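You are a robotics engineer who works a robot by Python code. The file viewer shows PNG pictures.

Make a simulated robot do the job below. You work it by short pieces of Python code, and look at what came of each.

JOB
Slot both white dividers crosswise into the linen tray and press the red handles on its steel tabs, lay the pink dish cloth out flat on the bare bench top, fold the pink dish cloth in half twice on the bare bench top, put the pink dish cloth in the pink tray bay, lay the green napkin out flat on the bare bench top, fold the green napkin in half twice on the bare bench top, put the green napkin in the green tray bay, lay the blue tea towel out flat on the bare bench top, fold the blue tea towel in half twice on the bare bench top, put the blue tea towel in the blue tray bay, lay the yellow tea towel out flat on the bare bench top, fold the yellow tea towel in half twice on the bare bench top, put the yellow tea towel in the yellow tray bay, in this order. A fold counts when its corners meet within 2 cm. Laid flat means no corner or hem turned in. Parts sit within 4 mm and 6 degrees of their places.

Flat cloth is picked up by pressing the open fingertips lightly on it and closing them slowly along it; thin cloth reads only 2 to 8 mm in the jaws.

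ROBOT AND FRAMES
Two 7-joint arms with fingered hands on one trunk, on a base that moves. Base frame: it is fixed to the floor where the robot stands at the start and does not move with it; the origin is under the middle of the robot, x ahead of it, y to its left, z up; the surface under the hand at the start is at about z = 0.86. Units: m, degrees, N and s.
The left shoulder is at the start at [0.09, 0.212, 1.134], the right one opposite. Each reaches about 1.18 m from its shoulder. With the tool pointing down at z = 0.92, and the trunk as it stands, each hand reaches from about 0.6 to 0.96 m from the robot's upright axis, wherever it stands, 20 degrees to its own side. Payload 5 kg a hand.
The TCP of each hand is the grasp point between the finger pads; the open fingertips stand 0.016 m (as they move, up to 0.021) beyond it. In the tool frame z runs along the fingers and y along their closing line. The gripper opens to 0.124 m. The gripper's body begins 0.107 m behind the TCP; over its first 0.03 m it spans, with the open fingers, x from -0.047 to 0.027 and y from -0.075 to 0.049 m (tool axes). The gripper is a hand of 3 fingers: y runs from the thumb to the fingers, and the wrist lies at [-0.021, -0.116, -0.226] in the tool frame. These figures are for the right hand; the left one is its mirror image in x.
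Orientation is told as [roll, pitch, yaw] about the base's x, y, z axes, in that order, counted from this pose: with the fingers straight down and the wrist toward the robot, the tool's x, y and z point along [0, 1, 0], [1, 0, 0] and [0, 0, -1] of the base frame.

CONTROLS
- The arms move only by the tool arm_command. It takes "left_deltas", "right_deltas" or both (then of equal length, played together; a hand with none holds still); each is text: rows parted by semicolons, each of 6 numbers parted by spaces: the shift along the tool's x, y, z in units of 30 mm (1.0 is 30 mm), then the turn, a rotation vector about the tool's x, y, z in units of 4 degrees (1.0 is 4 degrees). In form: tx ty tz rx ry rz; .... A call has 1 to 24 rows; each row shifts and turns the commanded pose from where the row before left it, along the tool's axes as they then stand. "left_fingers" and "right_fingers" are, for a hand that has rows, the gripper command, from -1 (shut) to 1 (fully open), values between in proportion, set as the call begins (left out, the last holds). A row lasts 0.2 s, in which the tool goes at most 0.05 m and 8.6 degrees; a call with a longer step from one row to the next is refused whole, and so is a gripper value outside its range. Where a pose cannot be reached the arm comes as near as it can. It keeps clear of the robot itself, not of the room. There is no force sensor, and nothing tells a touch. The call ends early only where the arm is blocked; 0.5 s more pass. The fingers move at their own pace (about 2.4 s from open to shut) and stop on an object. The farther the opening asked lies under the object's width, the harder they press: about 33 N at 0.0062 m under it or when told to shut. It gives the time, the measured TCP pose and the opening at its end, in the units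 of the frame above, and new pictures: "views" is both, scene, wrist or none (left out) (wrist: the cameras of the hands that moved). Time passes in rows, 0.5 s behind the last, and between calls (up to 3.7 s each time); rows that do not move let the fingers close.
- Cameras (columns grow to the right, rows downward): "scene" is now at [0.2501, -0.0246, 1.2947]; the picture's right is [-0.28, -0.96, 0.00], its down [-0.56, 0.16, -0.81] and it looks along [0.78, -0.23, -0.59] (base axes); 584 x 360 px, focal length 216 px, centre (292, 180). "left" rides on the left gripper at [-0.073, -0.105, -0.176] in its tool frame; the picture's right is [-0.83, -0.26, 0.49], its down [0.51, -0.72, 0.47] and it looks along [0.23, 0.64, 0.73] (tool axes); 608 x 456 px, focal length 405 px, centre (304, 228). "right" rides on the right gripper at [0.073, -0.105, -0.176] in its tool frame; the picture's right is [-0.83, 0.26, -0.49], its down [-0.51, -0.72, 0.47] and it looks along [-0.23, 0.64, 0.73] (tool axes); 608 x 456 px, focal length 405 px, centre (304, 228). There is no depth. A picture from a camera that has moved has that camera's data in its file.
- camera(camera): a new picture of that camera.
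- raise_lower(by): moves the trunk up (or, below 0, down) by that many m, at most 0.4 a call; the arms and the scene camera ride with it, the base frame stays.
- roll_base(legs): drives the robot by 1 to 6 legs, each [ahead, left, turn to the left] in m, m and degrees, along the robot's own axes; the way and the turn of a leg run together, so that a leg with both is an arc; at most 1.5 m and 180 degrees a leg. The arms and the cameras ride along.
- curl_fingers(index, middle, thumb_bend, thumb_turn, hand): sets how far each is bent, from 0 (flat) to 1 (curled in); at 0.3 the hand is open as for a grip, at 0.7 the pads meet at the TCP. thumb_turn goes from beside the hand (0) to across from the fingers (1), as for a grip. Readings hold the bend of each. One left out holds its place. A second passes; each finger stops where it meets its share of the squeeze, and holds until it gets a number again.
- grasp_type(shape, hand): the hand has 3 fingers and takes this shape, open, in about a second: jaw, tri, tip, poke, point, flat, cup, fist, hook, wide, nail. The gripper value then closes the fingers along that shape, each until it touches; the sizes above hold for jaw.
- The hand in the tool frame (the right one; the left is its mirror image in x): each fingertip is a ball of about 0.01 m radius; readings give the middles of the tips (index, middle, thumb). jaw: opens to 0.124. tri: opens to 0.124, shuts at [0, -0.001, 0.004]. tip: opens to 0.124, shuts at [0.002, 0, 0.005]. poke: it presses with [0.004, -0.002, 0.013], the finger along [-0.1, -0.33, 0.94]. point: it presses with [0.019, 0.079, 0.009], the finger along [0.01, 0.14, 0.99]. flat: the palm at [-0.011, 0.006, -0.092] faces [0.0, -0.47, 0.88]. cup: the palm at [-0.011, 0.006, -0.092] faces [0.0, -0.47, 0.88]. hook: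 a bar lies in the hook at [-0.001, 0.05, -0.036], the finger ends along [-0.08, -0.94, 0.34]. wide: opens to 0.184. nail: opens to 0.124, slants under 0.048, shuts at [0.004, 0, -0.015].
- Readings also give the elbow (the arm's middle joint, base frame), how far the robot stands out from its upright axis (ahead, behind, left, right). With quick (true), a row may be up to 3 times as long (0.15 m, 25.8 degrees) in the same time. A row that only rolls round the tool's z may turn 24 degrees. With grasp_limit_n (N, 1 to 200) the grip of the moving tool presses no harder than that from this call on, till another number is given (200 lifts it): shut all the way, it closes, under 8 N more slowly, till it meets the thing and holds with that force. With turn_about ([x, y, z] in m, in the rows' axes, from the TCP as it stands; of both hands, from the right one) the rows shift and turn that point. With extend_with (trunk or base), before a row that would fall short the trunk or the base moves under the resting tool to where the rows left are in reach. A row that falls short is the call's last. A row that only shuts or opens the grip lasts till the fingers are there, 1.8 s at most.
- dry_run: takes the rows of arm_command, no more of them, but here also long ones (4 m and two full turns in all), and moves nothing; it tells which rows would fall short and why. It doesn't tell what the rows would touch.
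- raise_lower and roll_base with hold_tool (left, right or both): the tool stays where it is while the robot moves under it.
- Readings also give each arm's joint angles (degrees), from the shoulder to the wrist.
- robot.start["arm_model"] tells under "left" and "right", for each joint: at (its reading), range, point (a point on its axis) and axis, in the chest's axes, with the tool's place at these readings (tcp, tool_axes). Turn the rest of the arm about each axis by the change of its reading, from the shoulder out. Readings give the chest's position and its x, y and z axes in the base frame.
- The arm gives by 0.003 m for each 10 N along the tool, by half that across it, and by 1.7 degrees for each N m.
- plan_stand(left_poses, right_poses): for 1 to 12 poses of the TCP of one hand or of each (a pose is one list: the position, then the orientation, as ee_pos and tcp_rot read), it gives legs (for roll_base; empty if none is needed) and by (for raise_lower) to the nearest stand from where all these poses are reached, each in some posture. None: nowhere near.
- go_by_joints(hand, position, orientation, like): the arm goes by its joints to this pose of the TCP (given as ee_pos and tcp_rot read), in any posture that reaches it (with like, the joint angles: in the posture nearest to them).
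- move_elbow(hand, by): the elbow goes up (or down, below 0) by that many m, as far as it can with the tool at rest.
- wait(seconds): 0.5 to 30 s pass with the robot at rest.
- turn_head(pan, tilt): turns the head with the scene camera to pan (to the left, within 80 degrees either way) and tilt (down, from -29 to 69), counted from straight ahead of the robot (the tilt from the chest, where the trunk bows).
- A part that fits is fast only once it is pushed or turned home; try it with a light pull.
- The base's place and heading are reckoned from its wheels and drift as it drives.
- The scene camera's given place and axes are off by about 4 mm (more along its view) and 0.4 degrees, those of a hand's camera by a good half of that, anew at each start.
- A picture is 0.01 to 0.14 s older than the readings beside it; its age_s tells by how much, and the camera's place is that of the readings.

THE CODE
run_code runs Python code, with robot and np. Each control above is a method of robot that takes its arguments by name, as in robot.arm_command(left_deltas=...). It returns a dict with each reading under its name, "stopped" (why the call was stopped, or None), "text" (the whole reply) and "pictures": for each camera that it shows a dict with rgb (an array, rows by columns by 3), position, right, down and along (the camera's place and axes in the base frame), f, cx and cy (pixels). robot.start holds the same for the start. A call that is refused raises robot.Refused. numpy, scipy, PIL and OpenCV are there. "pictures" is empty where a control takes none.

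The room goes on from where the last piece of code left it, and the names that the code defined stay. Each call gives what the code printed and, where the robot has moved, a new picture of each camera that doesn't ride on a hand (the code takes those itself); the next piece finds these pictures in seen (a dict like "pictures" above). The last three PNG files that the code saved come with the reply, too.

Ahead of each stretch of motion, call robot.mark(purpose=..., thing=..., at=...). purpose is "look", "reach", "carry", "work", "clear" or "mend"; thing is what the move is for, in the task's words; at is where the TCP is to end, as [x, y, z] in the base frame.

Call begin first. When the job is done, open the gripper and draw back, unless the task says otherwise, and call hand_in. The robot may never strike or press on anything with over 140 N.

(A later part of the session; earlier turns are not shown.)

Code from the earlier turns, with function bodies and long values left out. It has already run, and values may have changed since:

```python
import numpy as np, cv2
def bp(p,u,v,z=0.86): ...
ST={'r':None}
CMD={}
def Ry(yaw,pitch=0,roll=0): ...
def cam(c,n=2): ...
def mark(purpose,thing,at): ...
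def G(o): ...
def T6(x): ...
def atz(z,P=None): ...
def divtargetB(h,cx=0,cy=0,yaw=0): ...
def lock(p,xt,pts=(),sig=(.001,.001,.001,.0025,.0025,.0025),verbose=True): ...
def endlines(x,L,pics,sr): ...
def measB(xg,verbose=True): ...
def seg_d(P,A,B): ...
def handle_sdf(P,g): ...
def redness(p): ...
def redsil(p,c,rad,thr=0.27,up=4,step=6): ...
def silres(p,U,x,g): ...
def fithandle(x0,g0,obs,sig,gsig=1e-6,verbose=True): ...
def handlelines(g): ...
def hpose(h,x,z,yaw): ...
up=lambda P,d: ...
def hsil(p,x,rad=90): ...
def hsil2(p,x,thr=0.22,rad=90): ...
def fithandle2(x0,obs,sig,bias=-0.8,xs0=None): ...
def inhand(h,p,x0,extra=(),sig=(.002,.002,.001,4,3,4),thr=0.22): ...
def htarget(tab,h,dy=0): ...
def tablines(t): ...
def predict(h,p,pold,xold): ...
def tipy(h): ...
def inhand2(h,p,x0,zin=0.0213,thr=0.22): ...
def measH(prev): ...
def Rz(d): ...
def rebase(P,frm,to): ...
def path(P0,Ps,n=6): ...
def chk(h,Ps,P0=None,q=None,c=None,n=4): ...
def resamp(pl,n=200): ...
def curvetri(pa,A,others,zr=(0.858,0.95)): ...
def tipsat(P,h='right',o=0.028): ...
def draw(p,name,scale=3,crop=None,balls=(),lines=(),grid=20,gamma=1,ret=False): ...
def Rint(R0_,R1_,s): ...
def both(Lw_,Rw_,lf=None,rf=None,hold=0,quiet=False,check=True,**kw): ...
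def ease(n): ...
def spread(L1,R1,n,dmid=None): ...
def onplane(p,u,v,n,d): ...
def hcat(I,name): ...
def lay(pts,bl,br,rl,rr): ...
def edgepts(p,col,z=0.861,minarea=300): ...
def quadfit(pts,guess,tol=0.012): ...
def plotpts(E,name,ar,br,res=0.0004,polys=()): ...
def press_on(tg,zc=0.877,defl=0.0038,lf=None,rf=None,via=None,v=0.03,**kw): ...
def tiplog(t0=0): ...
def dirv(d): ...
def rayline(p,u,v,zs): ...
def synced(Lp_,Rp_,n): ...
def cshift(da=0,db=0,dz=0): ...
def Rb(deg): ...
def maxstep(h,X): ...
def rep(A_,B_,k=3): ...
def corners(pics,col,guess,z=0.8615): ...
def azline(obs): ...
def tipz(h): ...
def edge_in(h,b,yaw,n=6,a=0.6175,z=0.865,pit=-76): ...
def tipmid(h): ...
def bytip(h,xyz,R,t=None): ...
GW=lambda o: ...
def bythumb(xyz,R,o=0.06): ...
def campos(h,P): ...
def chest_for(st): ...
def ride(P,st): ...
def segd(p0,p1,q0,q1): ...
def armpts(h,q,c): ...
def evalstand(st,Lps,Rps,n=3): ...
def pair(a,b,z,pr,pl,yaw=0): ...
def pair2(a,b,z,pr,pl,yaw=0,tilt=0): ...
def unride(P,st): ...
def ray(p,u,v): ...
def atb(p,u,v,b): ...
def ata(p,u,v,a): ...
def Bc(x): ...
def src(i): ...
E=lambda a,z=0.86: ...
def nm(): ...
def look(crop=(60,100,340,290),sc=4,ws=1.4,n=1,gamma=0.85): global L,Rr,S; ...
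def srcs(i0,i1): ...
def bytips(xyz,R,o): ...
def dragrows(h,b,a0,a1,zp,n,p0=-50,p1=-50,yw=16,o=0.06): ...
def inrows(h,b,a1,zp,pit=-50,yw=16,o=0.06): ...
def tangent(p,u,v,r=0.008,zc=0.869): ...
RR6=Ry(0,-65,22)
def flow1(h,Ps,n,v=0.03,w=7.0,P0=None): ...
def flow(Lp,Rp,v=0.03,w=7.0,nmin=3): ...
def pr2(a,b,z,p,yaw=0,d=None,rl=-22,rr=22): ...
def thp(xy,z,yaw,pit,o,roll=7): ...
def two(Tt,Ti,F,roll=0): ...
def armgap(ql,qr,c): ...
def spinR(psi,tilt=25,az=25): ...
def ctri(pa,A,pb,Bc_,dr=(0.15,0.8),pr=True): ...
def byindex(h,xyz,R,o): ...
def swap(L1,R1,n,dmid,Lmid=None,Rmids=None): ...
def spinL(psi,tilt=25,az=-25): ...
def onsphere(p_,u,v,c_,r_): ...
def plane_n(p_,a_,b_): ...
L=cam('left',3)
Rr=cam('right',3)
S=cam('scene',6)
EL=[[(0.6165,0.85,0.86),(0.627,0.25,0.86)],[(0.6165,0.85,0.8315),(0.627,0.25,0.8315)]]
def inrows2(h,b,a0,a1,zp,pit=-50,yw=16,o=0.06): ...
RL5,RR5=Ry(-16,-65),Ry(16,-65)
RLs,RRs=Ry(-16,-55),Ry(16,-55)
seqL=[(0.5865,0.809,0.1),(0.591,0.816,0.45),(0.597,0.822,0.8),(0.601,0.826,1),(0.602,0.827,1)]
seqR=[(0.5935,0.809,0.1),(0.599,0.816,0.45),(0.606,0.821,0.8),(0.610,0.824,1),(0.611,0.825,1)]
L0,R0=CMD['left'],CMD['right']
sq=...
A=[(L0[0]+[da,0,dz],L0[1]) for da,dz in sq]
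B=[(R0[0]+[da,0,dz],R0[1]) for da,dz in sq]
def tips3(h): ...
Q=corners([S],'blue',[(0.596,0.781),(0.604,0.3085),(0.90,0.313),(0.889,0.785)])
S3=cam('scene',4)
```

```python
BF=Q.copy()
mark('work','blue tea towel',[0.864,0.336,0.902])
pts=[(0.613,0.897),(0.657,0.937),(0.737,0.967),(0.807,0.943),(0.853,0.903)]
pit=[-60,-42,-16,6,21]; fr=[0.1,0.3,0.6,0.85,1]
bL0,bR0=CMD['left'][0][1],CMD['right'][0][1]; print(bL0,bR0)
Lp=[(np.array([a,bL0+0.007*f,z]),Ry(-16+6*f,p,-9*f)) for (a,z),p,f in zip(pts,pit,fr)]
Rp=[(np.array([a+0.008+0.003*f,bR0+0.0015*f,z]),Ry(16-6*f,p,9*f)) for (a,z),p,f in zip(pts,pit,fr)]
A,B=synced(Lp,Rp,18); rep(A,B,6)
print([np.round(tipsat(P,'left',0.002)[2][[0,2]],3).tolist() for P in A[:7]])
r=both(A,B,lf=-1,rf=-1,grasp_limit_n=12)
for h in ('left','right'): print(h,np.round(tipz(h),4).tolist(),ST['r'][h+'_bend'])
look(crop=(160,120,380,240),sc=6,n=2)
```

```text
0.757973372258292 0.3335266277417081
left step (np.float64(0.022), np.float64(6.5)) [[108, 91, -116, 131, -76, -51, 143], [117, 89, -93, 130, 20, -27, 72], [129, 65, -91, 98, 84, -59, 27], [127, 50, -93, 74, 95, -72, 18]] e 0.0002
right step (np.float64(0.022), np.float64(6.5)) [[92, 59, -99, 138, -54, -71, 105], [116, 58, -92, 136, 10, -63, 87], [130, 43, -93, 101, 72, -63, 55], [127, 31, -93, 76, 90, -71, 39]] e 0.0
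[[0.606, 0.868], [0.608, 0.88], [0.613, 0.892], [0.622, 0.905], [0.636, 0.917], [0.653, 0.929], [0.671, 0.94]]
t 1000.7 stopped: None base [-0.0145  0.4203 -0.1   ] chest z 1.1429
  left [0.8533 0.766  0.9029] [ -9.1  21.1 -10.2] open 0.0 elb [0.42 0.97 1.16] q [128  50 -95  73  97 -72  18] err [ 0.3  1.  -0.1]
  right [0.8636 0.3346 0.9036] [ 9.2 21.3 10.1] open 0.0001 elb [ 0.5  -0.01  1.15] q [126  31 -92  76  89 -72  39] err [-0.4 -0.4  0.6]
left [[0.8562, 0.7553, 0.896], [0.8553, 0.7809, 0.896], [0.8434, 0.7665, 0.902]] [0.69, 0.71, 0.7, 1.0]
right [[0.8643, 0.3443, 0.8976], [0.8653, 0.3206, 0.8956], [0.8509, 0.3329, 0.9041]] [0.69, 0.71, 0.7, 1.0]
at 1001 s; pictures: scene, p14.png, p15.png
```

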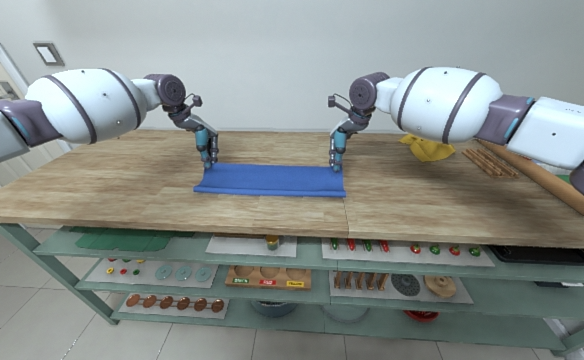

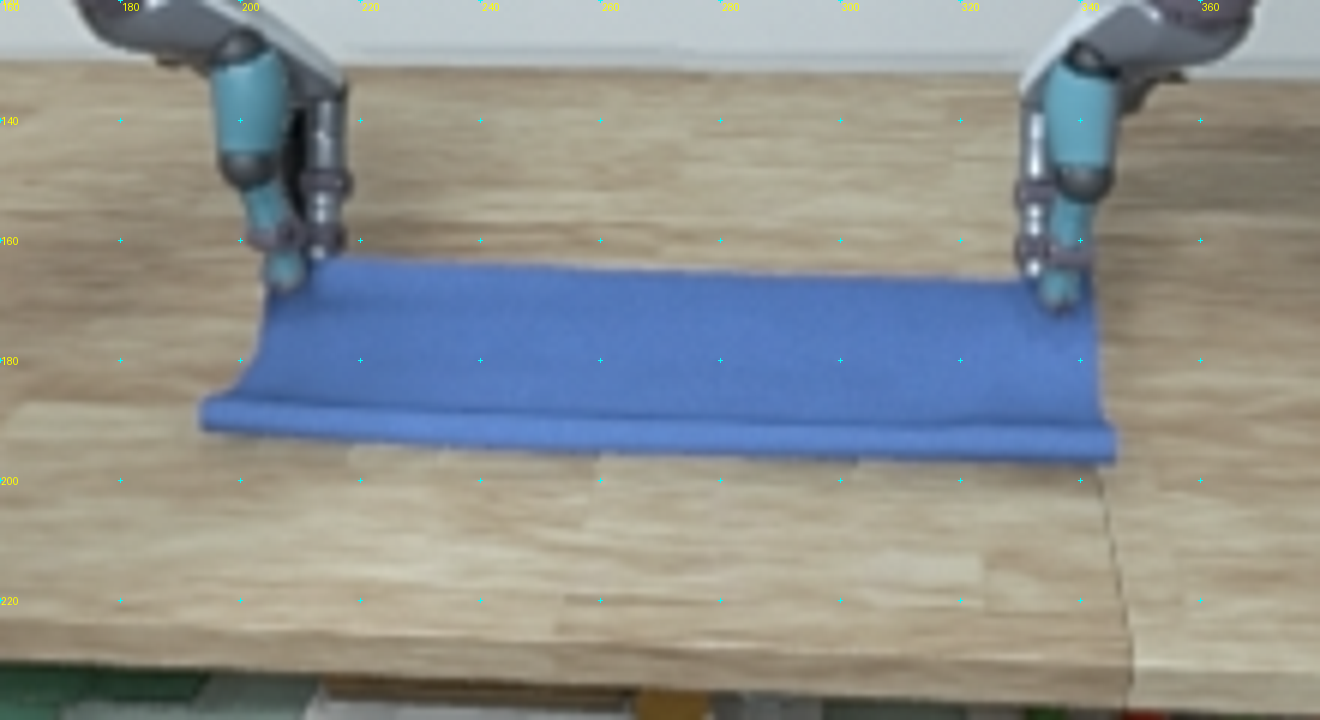

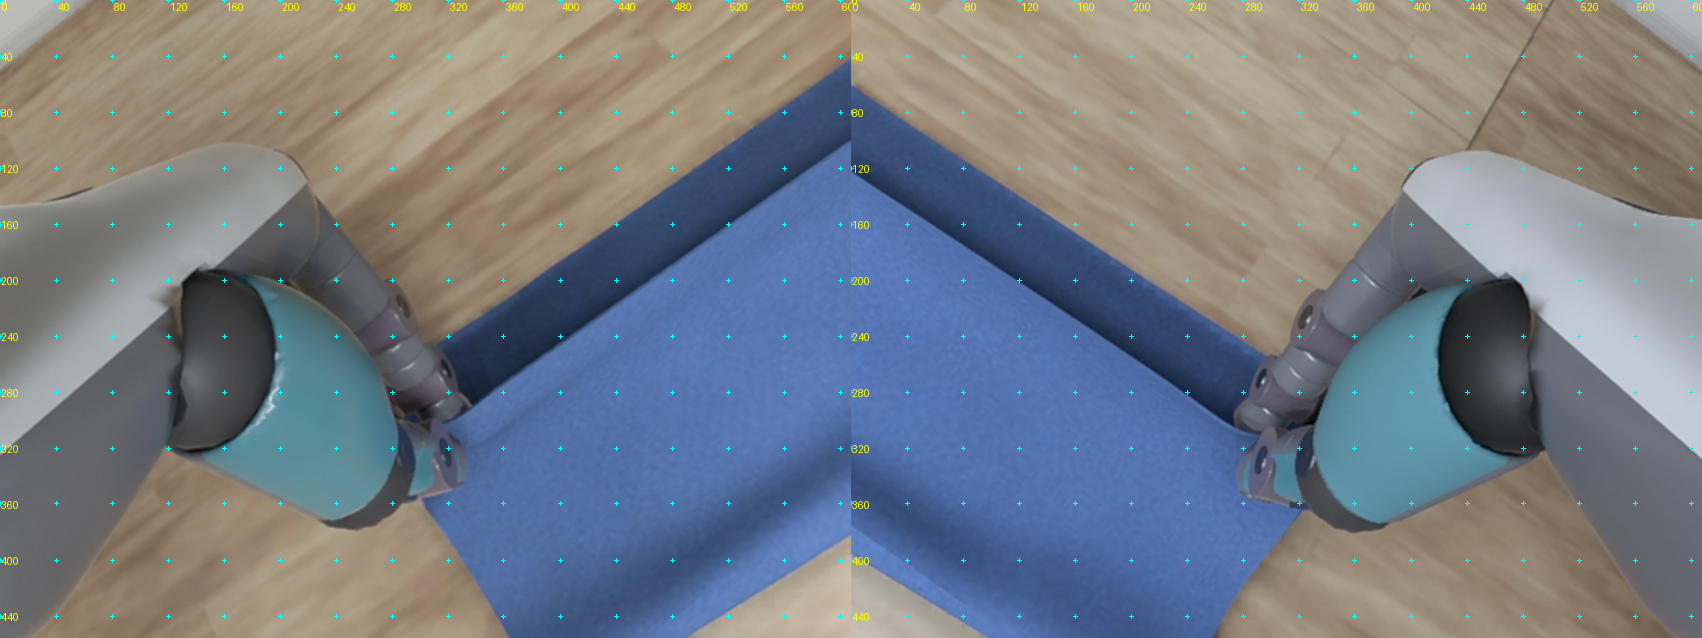

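```python
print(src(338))
print('bottom hem L',[np.round(bp(L,u,v,0.8625),4).tolist() for u,v in [(320,240),(400,185.5),(500,117),(600,47)]])
print('bottom hem R',[np.round(bp(Rr,u,v,0.8625),4).tolist() for u,v in [(295,253),(200,191),(100,126),(10,67)]])
hemS=[(213,163),(220,163.5),(250,164.3),(280,165.5),(310,166.5),(331,167)]
ctri(L,[(340,290),(400,247),(500,177),(600,106)],S,hemS)
ctri(Rr,[(270,303),(200,256),(100,191),(10,130)],S,hemS)
print('fold line',[np.round(bp(S,u,v,0.862),4).tolist() for u,v in [(194,191.8),(240,195),(300,196.3),(345.5,197.2)]])
print('side L',[np.round(bp(L,u,v,z),4).tolist() for u,v,z in [(302,360,0.885),(335,405,0.872),(362,452,0.867)]],'side R',[np.round(bp(Rr,u,v,z),4).tolist() for u,v,z in [(321,366,0.885),(290,405,0.872),(263,452,0.867)]])
```

```text
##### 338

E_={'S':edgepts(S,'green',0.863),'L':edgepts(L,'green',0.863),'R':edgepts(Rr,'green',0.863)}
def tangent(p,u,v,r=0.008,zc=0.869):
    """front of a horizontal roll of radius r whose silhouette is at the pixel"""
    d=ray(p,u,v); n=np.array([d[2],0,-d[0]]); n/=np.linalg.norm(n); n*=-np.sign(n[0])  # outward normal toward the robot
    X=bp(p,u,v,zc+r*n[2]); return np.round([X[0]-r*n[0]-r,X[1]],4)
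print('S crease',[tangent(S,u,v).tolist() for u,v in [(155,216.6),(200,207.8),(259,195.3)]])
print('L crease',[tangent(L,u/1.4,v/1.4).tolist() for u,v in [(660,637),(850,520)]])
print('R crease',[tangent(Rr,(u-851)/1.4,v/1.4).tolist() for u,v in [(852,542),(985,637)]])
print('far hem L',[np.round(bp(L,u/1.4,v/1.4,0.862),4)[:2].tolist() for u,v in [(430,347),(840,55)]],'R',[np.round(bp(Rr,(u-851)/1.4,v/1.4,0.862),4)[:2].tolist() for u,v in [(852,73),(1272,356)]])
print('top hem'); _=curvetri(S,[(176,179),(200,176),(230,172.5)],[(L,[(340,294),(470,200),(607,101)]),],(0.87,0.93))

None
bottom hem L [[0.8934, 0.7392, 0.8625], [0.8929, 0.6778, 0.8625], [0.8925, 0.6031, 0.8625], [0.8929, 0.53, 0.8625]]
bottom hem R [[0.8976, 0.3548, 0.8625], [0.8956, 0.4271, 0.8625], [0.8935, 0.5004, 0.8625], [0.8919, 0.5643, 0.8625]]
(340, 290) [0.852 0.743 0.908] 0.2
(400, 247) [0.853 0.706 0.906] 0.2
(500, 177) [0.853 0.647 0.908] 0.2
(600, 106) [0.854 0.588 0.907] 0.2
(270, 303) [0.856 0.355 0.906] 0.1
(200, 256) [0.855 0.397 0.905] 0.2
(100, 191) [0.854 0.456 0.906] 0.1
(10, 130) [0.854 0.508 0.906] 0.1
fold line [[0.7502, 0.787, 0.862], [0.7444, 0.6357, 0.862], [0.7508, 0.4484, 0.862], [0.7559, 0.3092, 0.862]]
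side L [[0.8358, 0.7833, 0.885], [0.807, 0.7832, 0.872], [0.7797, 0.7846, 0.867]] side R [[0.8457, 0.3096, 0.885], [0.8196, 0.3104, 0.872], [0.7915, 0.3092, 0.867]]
at 1001 s; pictures: none, as the robot has not moved
```

```python
S3=cam('scene',4)
hcat([draw(S3,None,scale=18,crop=(188,158,222,198),grid=5,ret=True),draw(S3,None,scale=18,crop=(322,160,356,200),grid=5,ret=True)],nm())
hcat([draw(L,None,scale=3,crop=(260,260,560,456),grid=20,gamma=0.8,ret=True),draw(Rr,None,scale=3,crop=(60,260,360,456),grid=20,gamma=0.8,ret=True)],nm())
```

```text
at 1001 s; pictures: p16.png, p17.png
```

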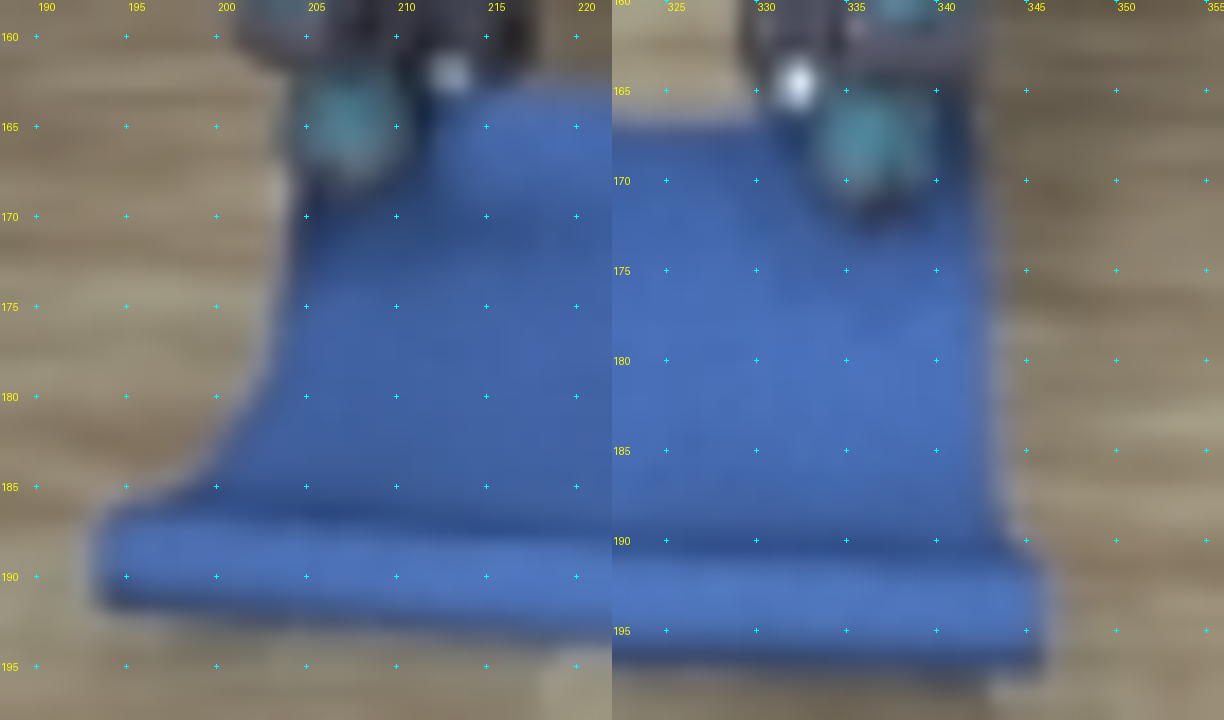

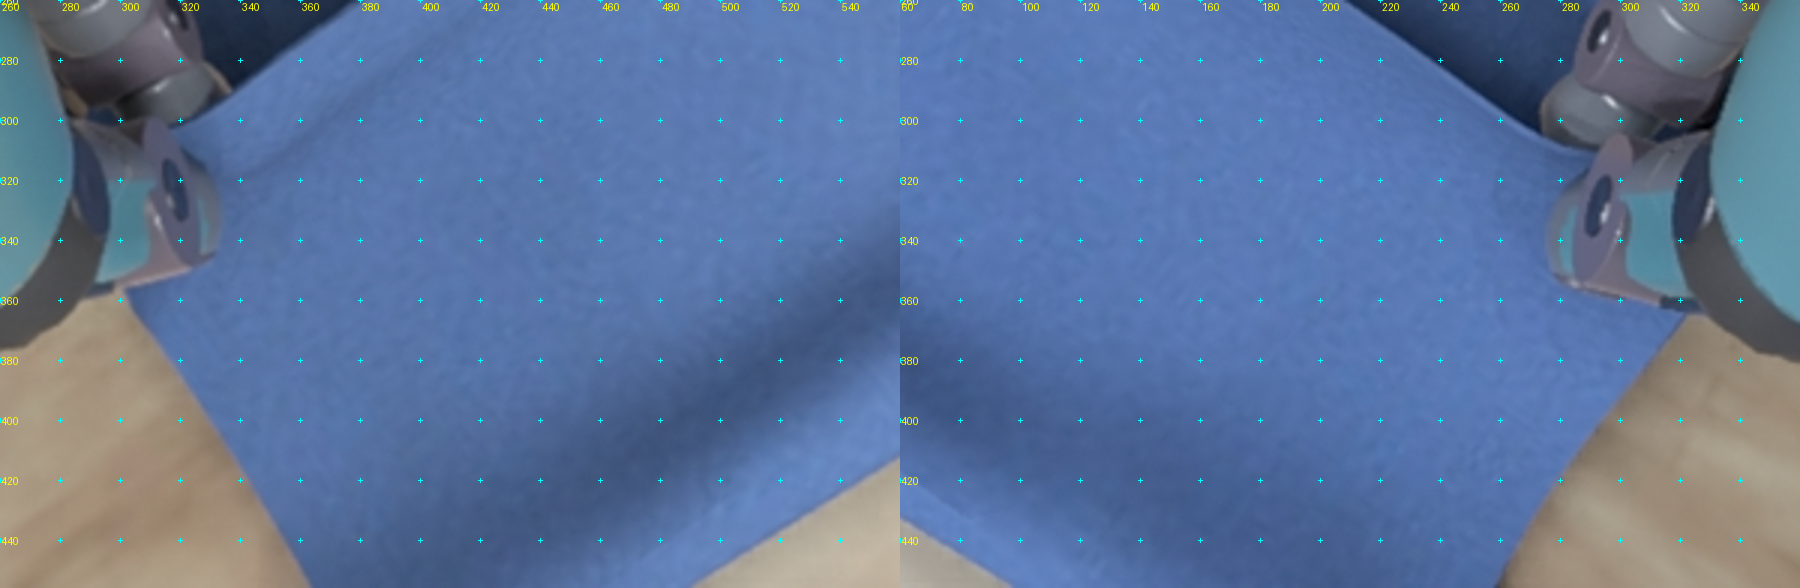

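```python
sideS=[(204.3,168),(204,172),(203.3,176),(202.5,179),(201,182),(199.5,184.3),(197.5,185.7),(195,186)]
XL=ctri(L,[(301,357),(318,381),(336,408),(350,432),(363,455)],S3,sideS)
print('atb',[np.round(atb(S3,u,v,0.7845),4).tolist() for u,v in sideS+[(193.2,188),(193.5,191.5)]])
print('S crease',[tangent(S3,u,v,0.008,0.869).tolist() for u,v in [(195,191.9),(220,193.8),(325,196.4),(345,197.5)]])
print('L crease',[tangent(L,u,v,0.008,0.869).tolist() for u,v in [(490,455),(559,413)]],'R',[tangent(Rr,u,v,0.008,0.869).tolist() for u,v in [(60,433),(96,455)]])
```

```text
(301, 357) [0.836 0.78  0.897] 0.0
(318, 381) [0.822 0.785 0.872] 0.0
(336, 408) [0.805 0.785 0.864] 0.0
(350, 432) [0.791 0.786 0.862] 0.1
(363, 455) [0.778 0.785 0.867] 0.1
atb [[0.8438, 0.7845, 0.892], [0.8348, 0.7845, 0.8815], [0.8234, 0.7845, 0.8725], [0.8133, 0.7845, 0.8671], [0.7995, 0.7845, 0.8646], [0.7872, 0.7845, 0.8641], [0.7743, 0.7845, 0.8682], [0.7612, 0.7845, 0.877], [0.7491, 0.7845, 0.8784], [0.7447, 0.7845, 0.8678]]
S crease [[0.746, 0.7829], [0.7421, 0.6998], [0.7516, 0.3717], [0.7504, 0.3111]]
L crease [[0.7478, 0.7288], [0.747, 0.6892]] R [[0.7494, 0.4038], [0.7498, 0.383]]
at 1001 s; pictures: none, as the robot has not moved
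```

```python
bL,bR=CMD['left'][0][1],CMD['right'][0][1]
A=[(np.array([a,bL,z]),Ry(-10,21,-9)) for a,z in [(0.860,0.902),(0.869,0.900),(0.873,0.899)]]
B=[(np.array([a,bR,z]),Ry(10,21,9)) for a,z in [(0.871,0.902),(0.880,0.900),(0.8845,0.899)]]
r=both(A,B,quiet=True)
mark('clear','blue tea towel',[0.8845,bR,0.955])
L0,R0=CMD['left'],CMD['right']
seq=[((0,0,0),20),((0,0,0),19),((0,0,0),17),((0,0,0.001),15),((0,0,0.001),14),((0.002,0,0.004),13),((0.004,0,0.014),11),((0.004,0,0.032),8),((0.0,0,0.055),4)]
r=both([(L0[0]+np.array(d),Ry(-10,p,-p*0.45)) for d,p in seq],[(R0[0]+np.array(d),Ry(10,p,p*0.45)) for d,p in seq],lf=GW(0.09),rf=G(0.09))
look(crop=(160,120,380,240),sc=6,n=2)
Q1=corners([S,L,Rr],'blue',[(0.755,0.785),(0.76,0.31),(0.898,0.311),(0.892,0.785)],z=0.864)
```

```text
t 1005.0 stopped: None base [-0.0145  0.4204 -0.1   ] chest z 1.1442
  left [0.8728 0.7652 0.955 ] [-1.5  4.1 -9.9] open 0.0891 elb [0.38 1.   1.17] q [132  55 -95  85  83 -60  24] err [-0.2  0.2  1. ]
  right [0.884  0.3345 0.9545] [ 1.8  4.2 10.2] open 0.0899 elb [ 0.48 -0.03  1.18] q [131  35 -94  86  74 -65  47] err [-0.5 -0.5  0.5]
[[0.7445, 0.7858], [0.7493, 0.3085], [0.8997, 0.3096], [0.8936, 0.7853]] [np.int64(146), np.int64(92), np.int64(675), np.int64(108)] sides [0.477 0.15  0.476 0.149]
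at 1005 s; pictures: scene, p18.png, p19.png
```

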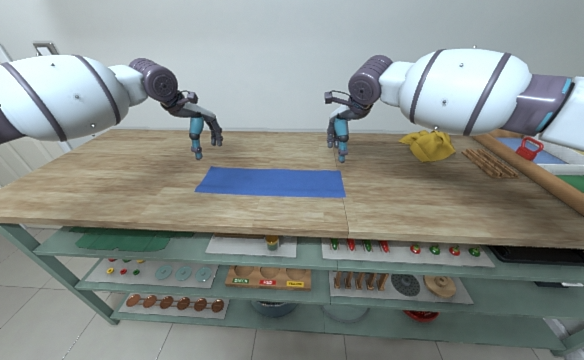

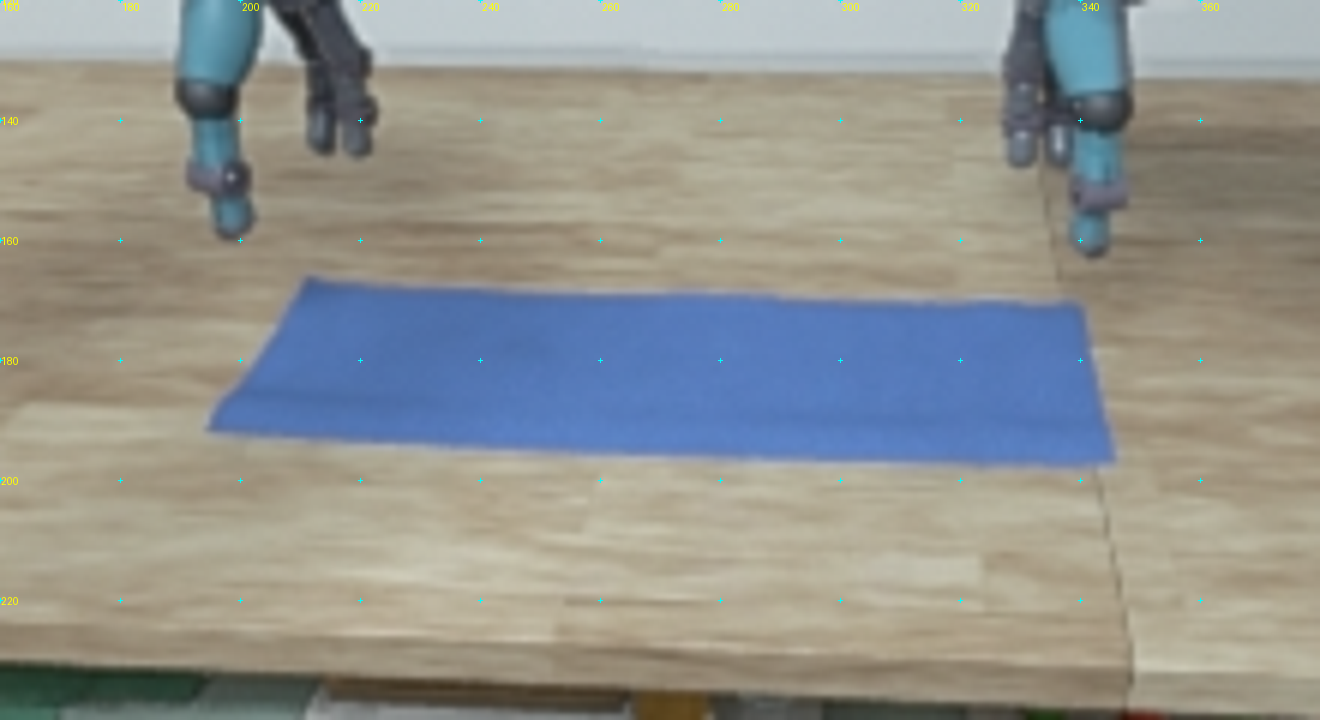

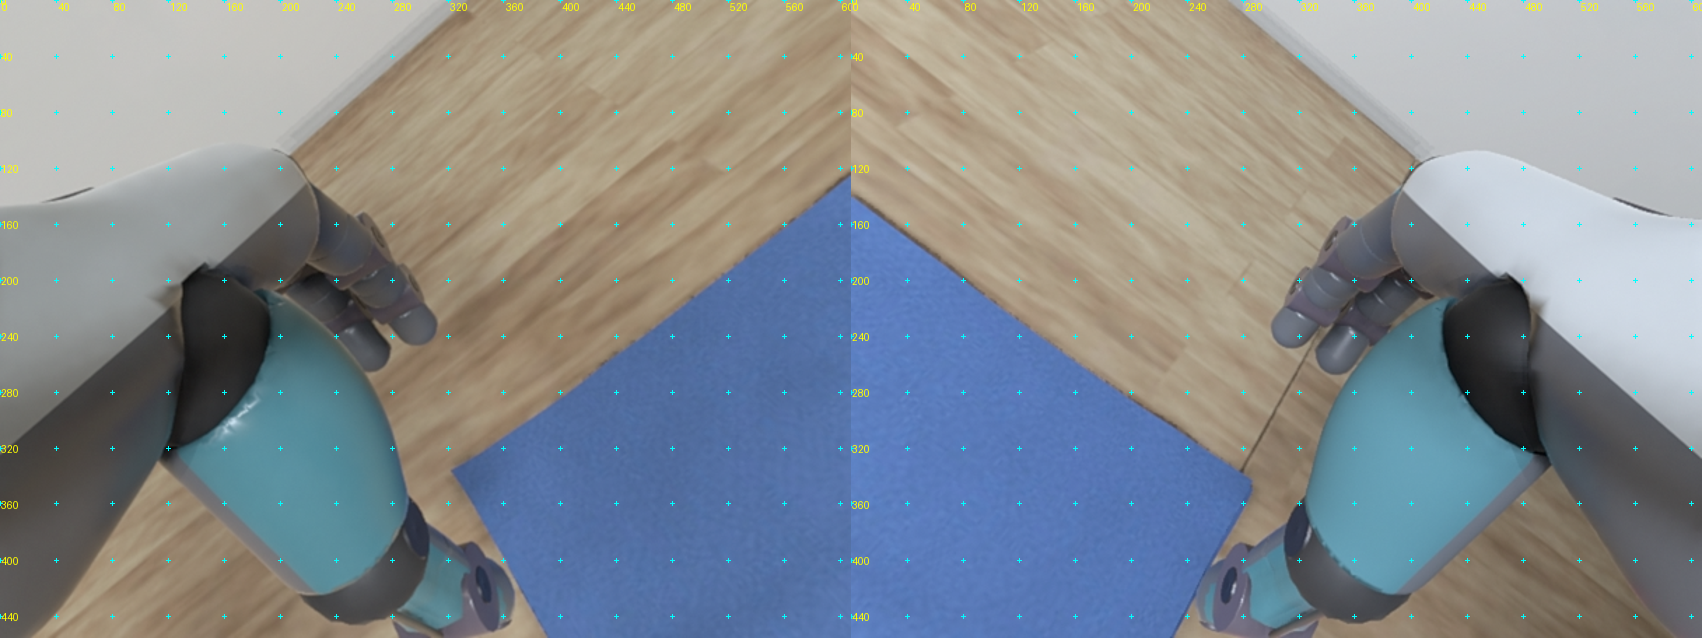

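```python
for bm in (0.42,0.46,0.50):
    Ws=[pr2(0.615,bm,0.868,-65),pr2(0.70,bm,0.99,-40),pr2(0.83,bm,1.06,-14),pr2(0.96,bm,1.0,8),pr2(1.06,bm,0.90,21)]
    for st in [(-0.0145,0.42,0),(0.0,0.42,0),(0.04,0.42,0),(0.08,0.42,0)]:
        print(bm,st,evalstand(st,[w[0] for w in Ws],[w[1] for w in Ws]))
```

```text
0.42 (-0.0145, 0.42, 0) (np.float64(0.029), np.float64(-0.168), np.float64(0.312), [123, -1, -79, 6, 95, -71, 15], [123, -1, -84, 6, 101, -70, 14])
0.42 (0.0, 0.42, 0) (np.float64(0.013), np.float64(-0.171), np.float64(0.312), [122, 5, -79, 18, 93, -70, 21], [123, 5, -85, 18, 99, -70, 21])
0.42 (0.04, 0.42, 0) (np.float64(0.012), np.float64(-0.173), np.float64(0.312), [118, 14, -73, 38, 84, -72, 32], [124, 15, -91, 38, 101, -66, 32])
0.42 (0.08, 0.42, 0) (np.float64(0.046), np.float64(-0.172), np.float64(0.309), [107, 16, -50, 54, 63, -83, 38], [137, 18, -122, 54, 126, -52, 35])
0.46 (-0.0145, 0.42, 0) (np.float64(0.032), np.float64(-0.141), np.float64(0.312), [123, 2, -82, 7, 99, -71, 13], [123, -4, -82, 4, 98, -70, 16])
0.46 (0.0, 0.42, 0) (np.float64(0.016), np.float64(-0.143), np.float64(0.312), [122, 7, -82, 18, 97, -71, 19], [122, 2, -83, 18, 96, -69, 23])
0.46 (0.04, 0.42, 0) (np.float64(0.016), np.float64(-0.147), np.float64(0.312), [118, 17, -72, 39, 85, -73, 30], [122, 11, -84, 36, 94, -68, 34])
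0.46 (0.08, 0.42, 0) (np.float64(0.049), np.float64(-0.15), np.float64(0.312), [108, 20, -53, 54, 67, -82, 36], [132, 17, -111, 53, 114, -57, 41])
0.5 (-0.0145, 0.42, 0) (np.float64(0.037), np.float64(-0.119), np.float64(0.312), [123, 4, -84, 6, 102, -72, 10], [123, -7, -79, 3, 94, -69, 18])
0.5 (0.0, 0.42, 0) (np.float64(0.022), np.float64(-0.121), np.float64(0.312), [122, 10, -84, 18, 100, -71, 16], [123, -7, -79, 2, 94, -70, 18])
0.5 (0.04, 0.42, 0) (np.float64(0.015), np.float64(-0.123), np.float64(0.312), [119, 19, -75, 39, 88, -72, 28], [121, 7, -80, 33, 89, -69, 35])
0.5 (0.08, 0.42, 0) (np.float64(0.047), np.float64(-0.125), np.float64(0.312), [110, 24, -57, 54, 72, -80, 35], [125, 15, -93, 51, 97, -64, 45])
at 1005 s; pictures: none, as the robot has not moved
```

```python
BQ1=Q1.copy(); ctr=Q1.mean(0); print(ctr)
Rl=Ry(-89.3,0,0); T1=np.array([ctr[0]+0.003,ctr[1],0.872])
P0=CMD['left']
A=[(P0[0]*(1-s)+T1*s+[0,0,0.03*np.sin(np.pi*s**1.5)],Rint(P0[1],Rl,min(1,s*1.08))) for s in ease(15)]
Rp=[(np.array([0.75,0.27,0.975]),Ry(5,-15,12)),(np.array([0.635,0.22,0.925]),Ry(0,-45,22))]
_,B=synced(None,Rp,15); rep(A,B,5)
print([round(float(np.linalg.norm(campos('left',x)-campos('right',y))),3) for x,y in zip(A,B)])
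mark('reach','blue tea towel',[T1[0],T1[1],0.852])
r=both(A,B,lf=1,rf=G(0.06))
print(np.round(tipz('left'),4).tolist())
look(crop=(160,120,380,240),sc=5,n=1)
```

```text
[0.8218 0.5473]
left step (np.float64(0.02), np.float64(7.1)) [[131, 55, -95, 86, 85, -60, 20], [127, 52, -90, 84, 100, -58, -11], [121, 43, -85, 78, 114, -67, -46], [118, 39, -84, 76, 116, -69, -57]] e 0.0002
right step (np.float64(0.023), np.float64(5.4)) [[131, 37, -94, 90, 72, -64, 49], [130, 53, -93, 113, 58, -58, 66], [116, 72, -91, 135, 17, -48, 91], [100, 80, -91, 141, -24, -46, 116]] e 0.0
[0.335, 0.342, 0.352, 0.363, 0.377, 0.393, 0.41, 0.428, 0.45, 0.472, 0.493, 0.513, 0.53, 0.538, 0.542]
t 1009.2 stopped: None base [-0.0145  0.4204 -0.1   ] chest z 1.1438
  left [0.8238 0.5496 0.8689] [ -0.1  -0.2 -89.4] open 0.1839 elb [0.47 0.9  1.09] q [118  39 -84  76 116 -69 -58] err [-0.9  2.3 -3.1]
  right [0.6354 0.2177 0.9298] [ 21.9 -44.9  -0. ] open 0.0603 elb [ 0.18 -0.26  1.09] q [101  80 -90 141 -23 -45 115] err [ 0.4 -2.3  4.8]
[[0.8166, 0.4486, 0.8878], [0.8405, 0.4483, 0.8884], [0.8228, 0.6529, 0.8878]]
at 1009 s; pictures: scene, p20.png, p21.png
```

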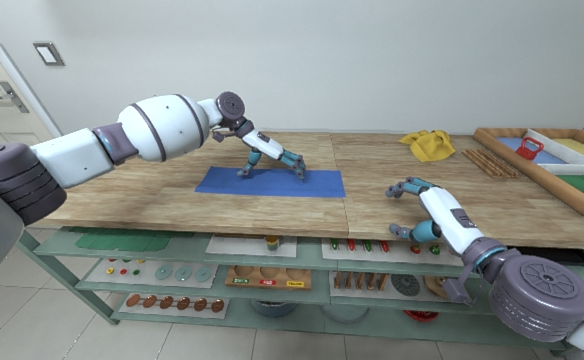

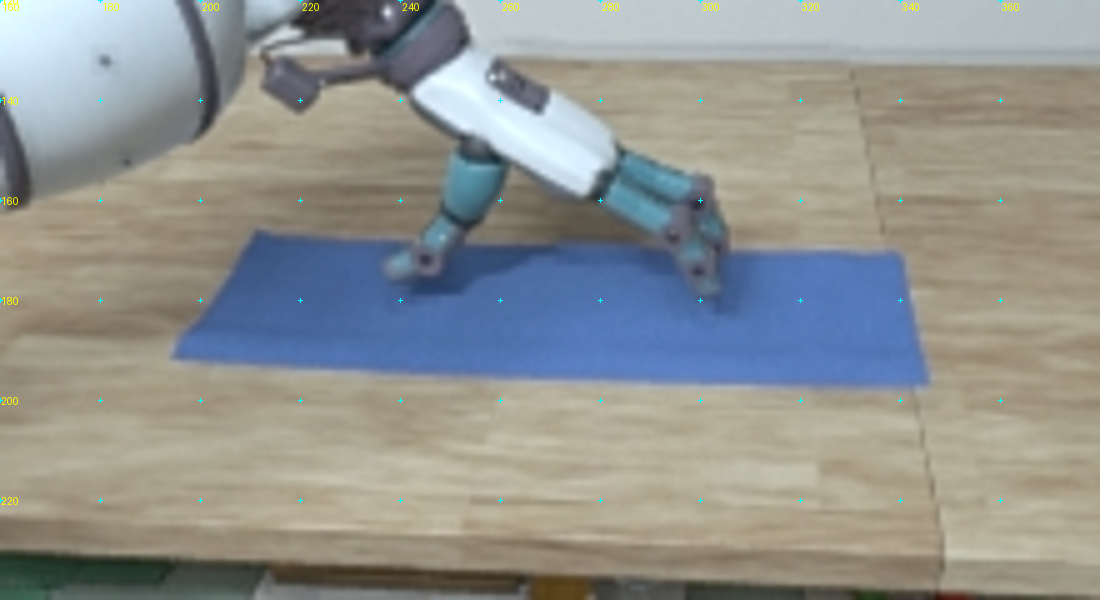

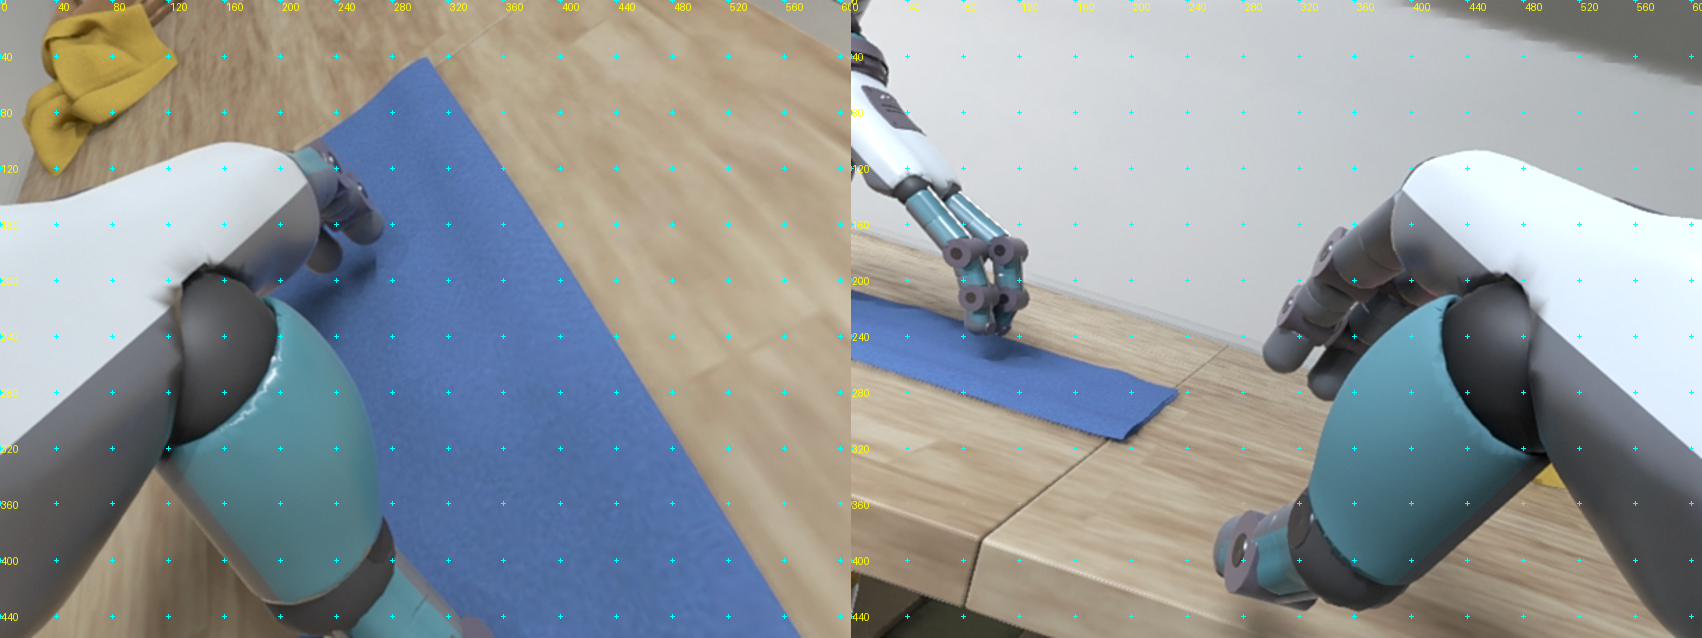

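```python
mark('work','blue tea towel',[0.853,0.485,0.85])
P0=CMD['left']; zp=0.8495; p0=P0[0][:2].copy()
A=[(np.r_[p0,0.859],P0[1]),(np.r_[p0,zp],P0[1])]
for s in ease(20):
    A.append((np.array([p0[0]+(0.853-p0[0])*min(1,s*1.3),p0[1]+(0.485-p0[1])*s**1.3,zp]),Ry(-89.3+90.8*s,0,0)))
rep(A,None,6)
r=both(A,None)
print(np.round(tipz('left'),4).tolist())
look(crop=(200,120,360,250),sc=6,n=2)
Q2=corners([S,L,Rr],'blue',[(0.616,0.555),(0.618,0.408),(1.09,0.415),(1.09,0.562)],z=0.864)
```

```text
left step (np.float64(0.013), np.float64(5.7)) [[117, 39, -84, 76, 115, -68, -58], [118, 41, -88, 83, 107, -56, -36], [124, 41, -98, 92, 80, -47, 17], [126, 36, -100, 95, 58, -60, 62], [126, 34, -100, 95, 55, -67, 73]] e 0.0001
t 1014.1 stopped: None base [-0.0145  0.4204 -0.1   ] chest z 1.1429
  left [0.8527 0.4854 0.8533] [ 0.2 -0.3  1.3] open 0.1839 elb [0.49 0.87 1.14] q [126  34 -99  96  55 -67  73] err [-0.3  0.4  3.8]
  right [0.6352 0.2176 0.9299] [ 21.9 -44.9  -0. ] open 0.0603 elb [ 0.18 -0.26  1.09] q [101  80 -90 141 -23 -45 115] err [ 0.2 -2.4  4.9]
[[0.9537, 0.4794, 0.8723], [0.9543, 0.5043, 0.872], [0.749, 0.4827, 0.872]]
[[0.6172, 0.561], [0.6096, 0.4079], [1.0931, 0.414], [1.0853, 0.5517]] [np.int64(52), np.int64(682), np.int64(117), np.int64(124)] sides [0.153 0.484 0.138 0.468]
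at 1014 s; pictures: scene, p22.png, p23.png
```

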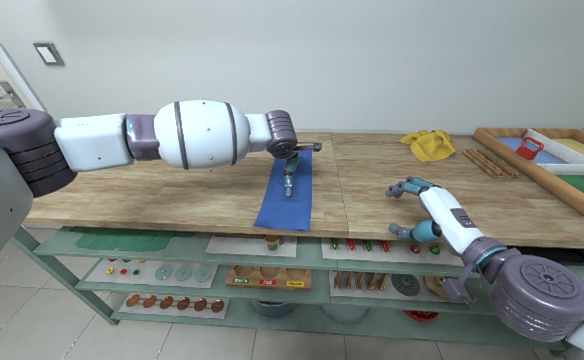

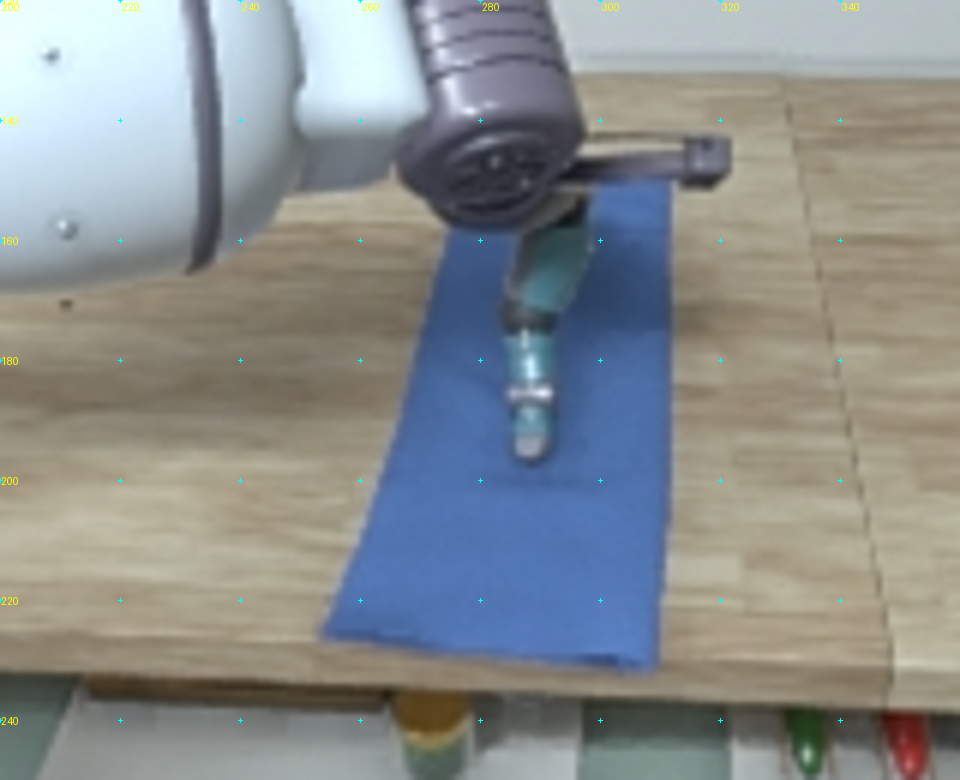

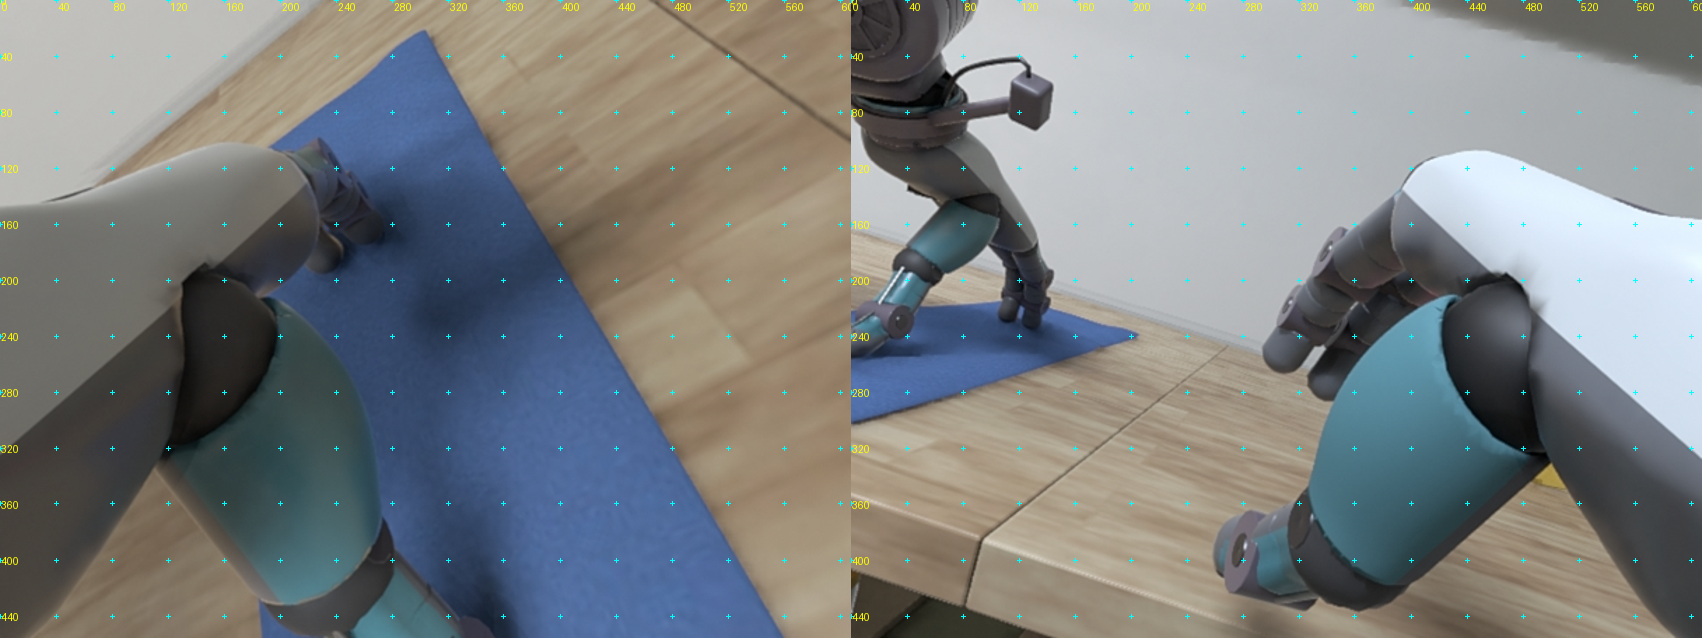

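```python
S3=cam('scene',4)
draw(S3,nm(),scale=16,crop=(245,205,320,242),grid=5,lines=EL)
print('near L',np.round(bp(S3,253.3,226,0.863),4),'near R',np.round(bp(S3,309.5,231.5,0.863),4),'far R',np.round(bp(L,304,22,0.872),4))
print('left side',[np.round(bp(S3,u,v,0.864),4)[:2].tolist() for u,v in [(253.3,226),(260,207),(266,189),(274.5,159)]])
print('right side',[np.round(bp(S3,u,v,0.866),4)[:2].tolist() for u,v in [(309.5,231.5),(311.5,205),(312,175),(311.7,152)]])
```

```text
near L [0.6209 0.5655 0.863 ] near R [0.6127 0.4174 0.863 ] far R [1.0726 0.4123 0.872 ]
left side [[0.6201, 0.5652], [0.693, 0.5618], [0.7774, 0.5591], [0.9671, 0.5588]]
right side [[0.6101, 0.4175], [0.7095, 0.4129], [0.8633, 0.4119], [1.0293, 0.4135]]
at 1014 s; pictures: p24.png
```

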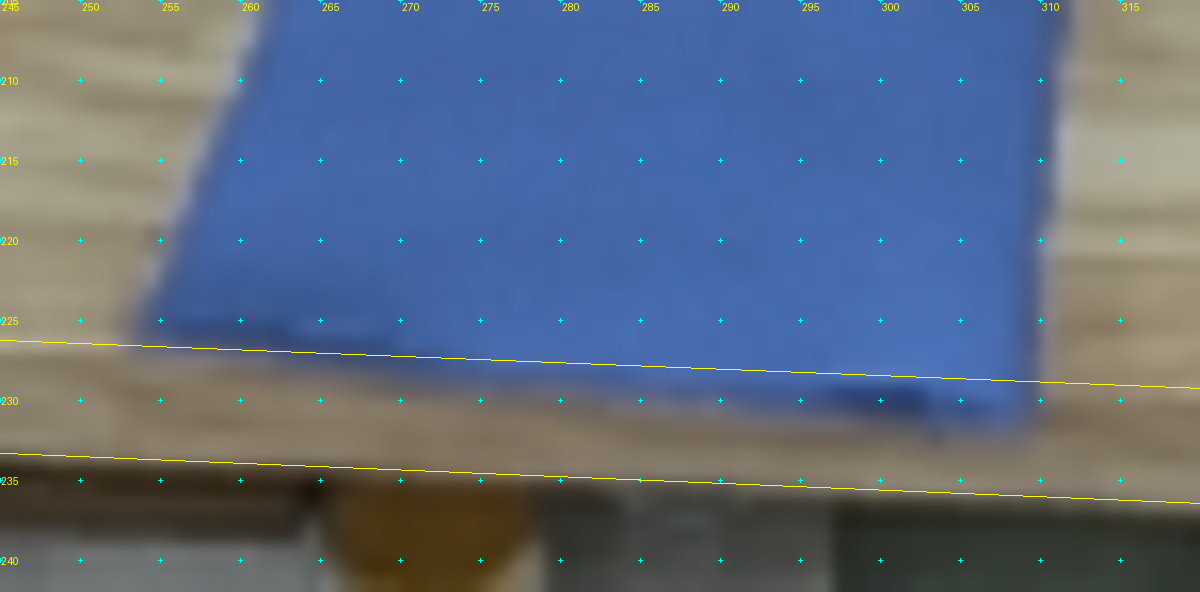

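```python
mark('work','blue tea towel',[0.833,0.485,0.85])
P0=CMD['left']
A=[(P0[0]+np.array([-0.020*s,0.0,0]),Ry(1.5+2.2*s,0,0)) for s in (0.3,0.75,1.0,1.0)]
A+=[(A[-1][0]+[0,0,dz_],A[-1][1]) for dz_ in (0.008,0.025,0.05)]
r=both(A,None,quiet=True)
S3=cam('scene',4)
draw(S3,nm(),scale=12,crop=(235,195,330,250),grid=5,lines=EL)
Lp=[(np.array([0.735,0.51,0.96]),Ry(1,-18,-10)),(np.array([0.640,0.537,0.945]),Ry(0,-52,-20)),(np.array([0.597,0.54,0.91]),Ry(0,-66,-23)),bythumb([0.572,0.536,0.833],Ry(0,-67,-23))]
Rp=[(np.array([0.62,0.30,0.92]),Ry(0,-54,22)),(np.array([0.600,0.38,0.90]),Ry(0,-61,22)),bythumb([0.574,0.430,0.833],RR6)]
A,B=flow(Lp,Rp,v=0.025); print(len(A)); rep(A,B,5)
for i,(P,Q_) in enumerate(zip(A,B)):
    o=max(0.06,0.184-0.06*0.2*i); T=tipsat(P,'left',o); U=tipsat(Q_,'right',0.06); print(round(o,3),np.round(T[2],3),np.round(T[1],3),'|',np.round(U[2],3),np.round(U[1],3),round(float(np.linalg.norm(campos('left',P)-campos('right',Q_))),3))
```

```text
17
left step (np.float64(0.023), np.float64(7.0)) [[130, 37, -98, 102, 56, -72, 77], [129, 50, -96, 124, 39, -69, 89], [111, 65, -99, 143, -20, -64, 110], [94, 66, -106, 139, -66, -70, 124], [93, 65, -107, 138, -68, -71, 125]] e 0.0
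right step (np.float64(0.017), np.float64(1.7)) [[100, 79, -90, 141, -26, -47, 116], [95, 69, -92, 143, -37, -59, 115], [90, 57, -94, 141, -48, -70, 110], [86, 48, -97, 137, -58, -76, 107], [85, 47, -97, 136, -59, -76, 107]] e 0.0001
0.184 [0.72  0.481 0.901] [0.924 0.509 0.905] | [0.607 0.229 0.893] [0.669 0.215 0.946] 0.359
0.172 [0.714 0.485 0.907] [0.905 0.511 0.917] | [0.606 0.238 0.893] [0.667 0.224 0.946] 0.346
0.16 [0.705 0.49  0.913] [0.884 0.513 0.931] | [0.605 0.25  0.891] [0.665 0.236 0.947] 0.333
0.148 [0.695 0.495 0.921] [0.861 0.516 0.946] | [0.603 0.262 0.89 ] [0.662 0.248 0.947] 0.319
0.136 [0.684 0.5   0.928] [0.837 0.52  0.959] | [0.602 0.276 0.889] [0.658 0.262 0.947] 0.305
0.124 [0.673 0.506 0.934] [0.813 0.524 0.971] | [0.6   0.291 0.887] [0.655 0.277 0.947] 0.292
0.112 [0.663 0.512 0.935] [0.788 0.529 0.981] | [0.597 0.307 0.884] [0.651 0.293 0.946] 0.273
0.1 [0.654 0.519 0.933] [0.763 0.534 0.987] | [0.594 0.323 0.881] [0.646 0.309 0.944] 0.251
0.088 [0.645 0.525 0.93 ] [0.737 0.539 0.988] | [0.591 0.339 0.878] [0.641 0.325 0.942] 0.229
0.076 [0.635 0.53  0.924] [0.712 0.544 0.984] | [0.588 0.354 0.874] [0.637 0.34  0.939] 0.207
0.064 [0.625 0.534 0.917] [0.686 0.549 0.976] | [0.585 0.369 0.868] [0.632 0.355 0.934] 0.185
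0.06 [0.61  0.537 0.905] [0.663 0.551 0.967] | [0.582 0.382 0.862] [0.628 0.368 0.929] 0.166
0.06 [0.595 0.539 0.891] [0.642 0.553 0.957] | [0.58  0.395 0.856] [0.625 0.381 0.924] 0.149
0.06 [0.584 0.539 0.875] [0.626 0.553 0.945] | [0.578 0.406 0.849] [0.622 0.392 0.918] 0.136
0.06 [0.578 0.538 0.859] [0.618 0.552 0.93 ] | [0.576 0.416 0.843] [0.619 0.401 0.912] 0.125
0.06 [0.574 0.537 0.845] [0.613 0.551 0.916] | [0.575 0.424 0.837] [0.617 0.41  0.907] 0.116
0.06 [0.572 0.536 0.833] [0.611 0.55  0.904] | [0.574 0.43  0.833] [0.615 0.416 0.903] 0.108
at 1016 s; pictures: scene, p25.png
```

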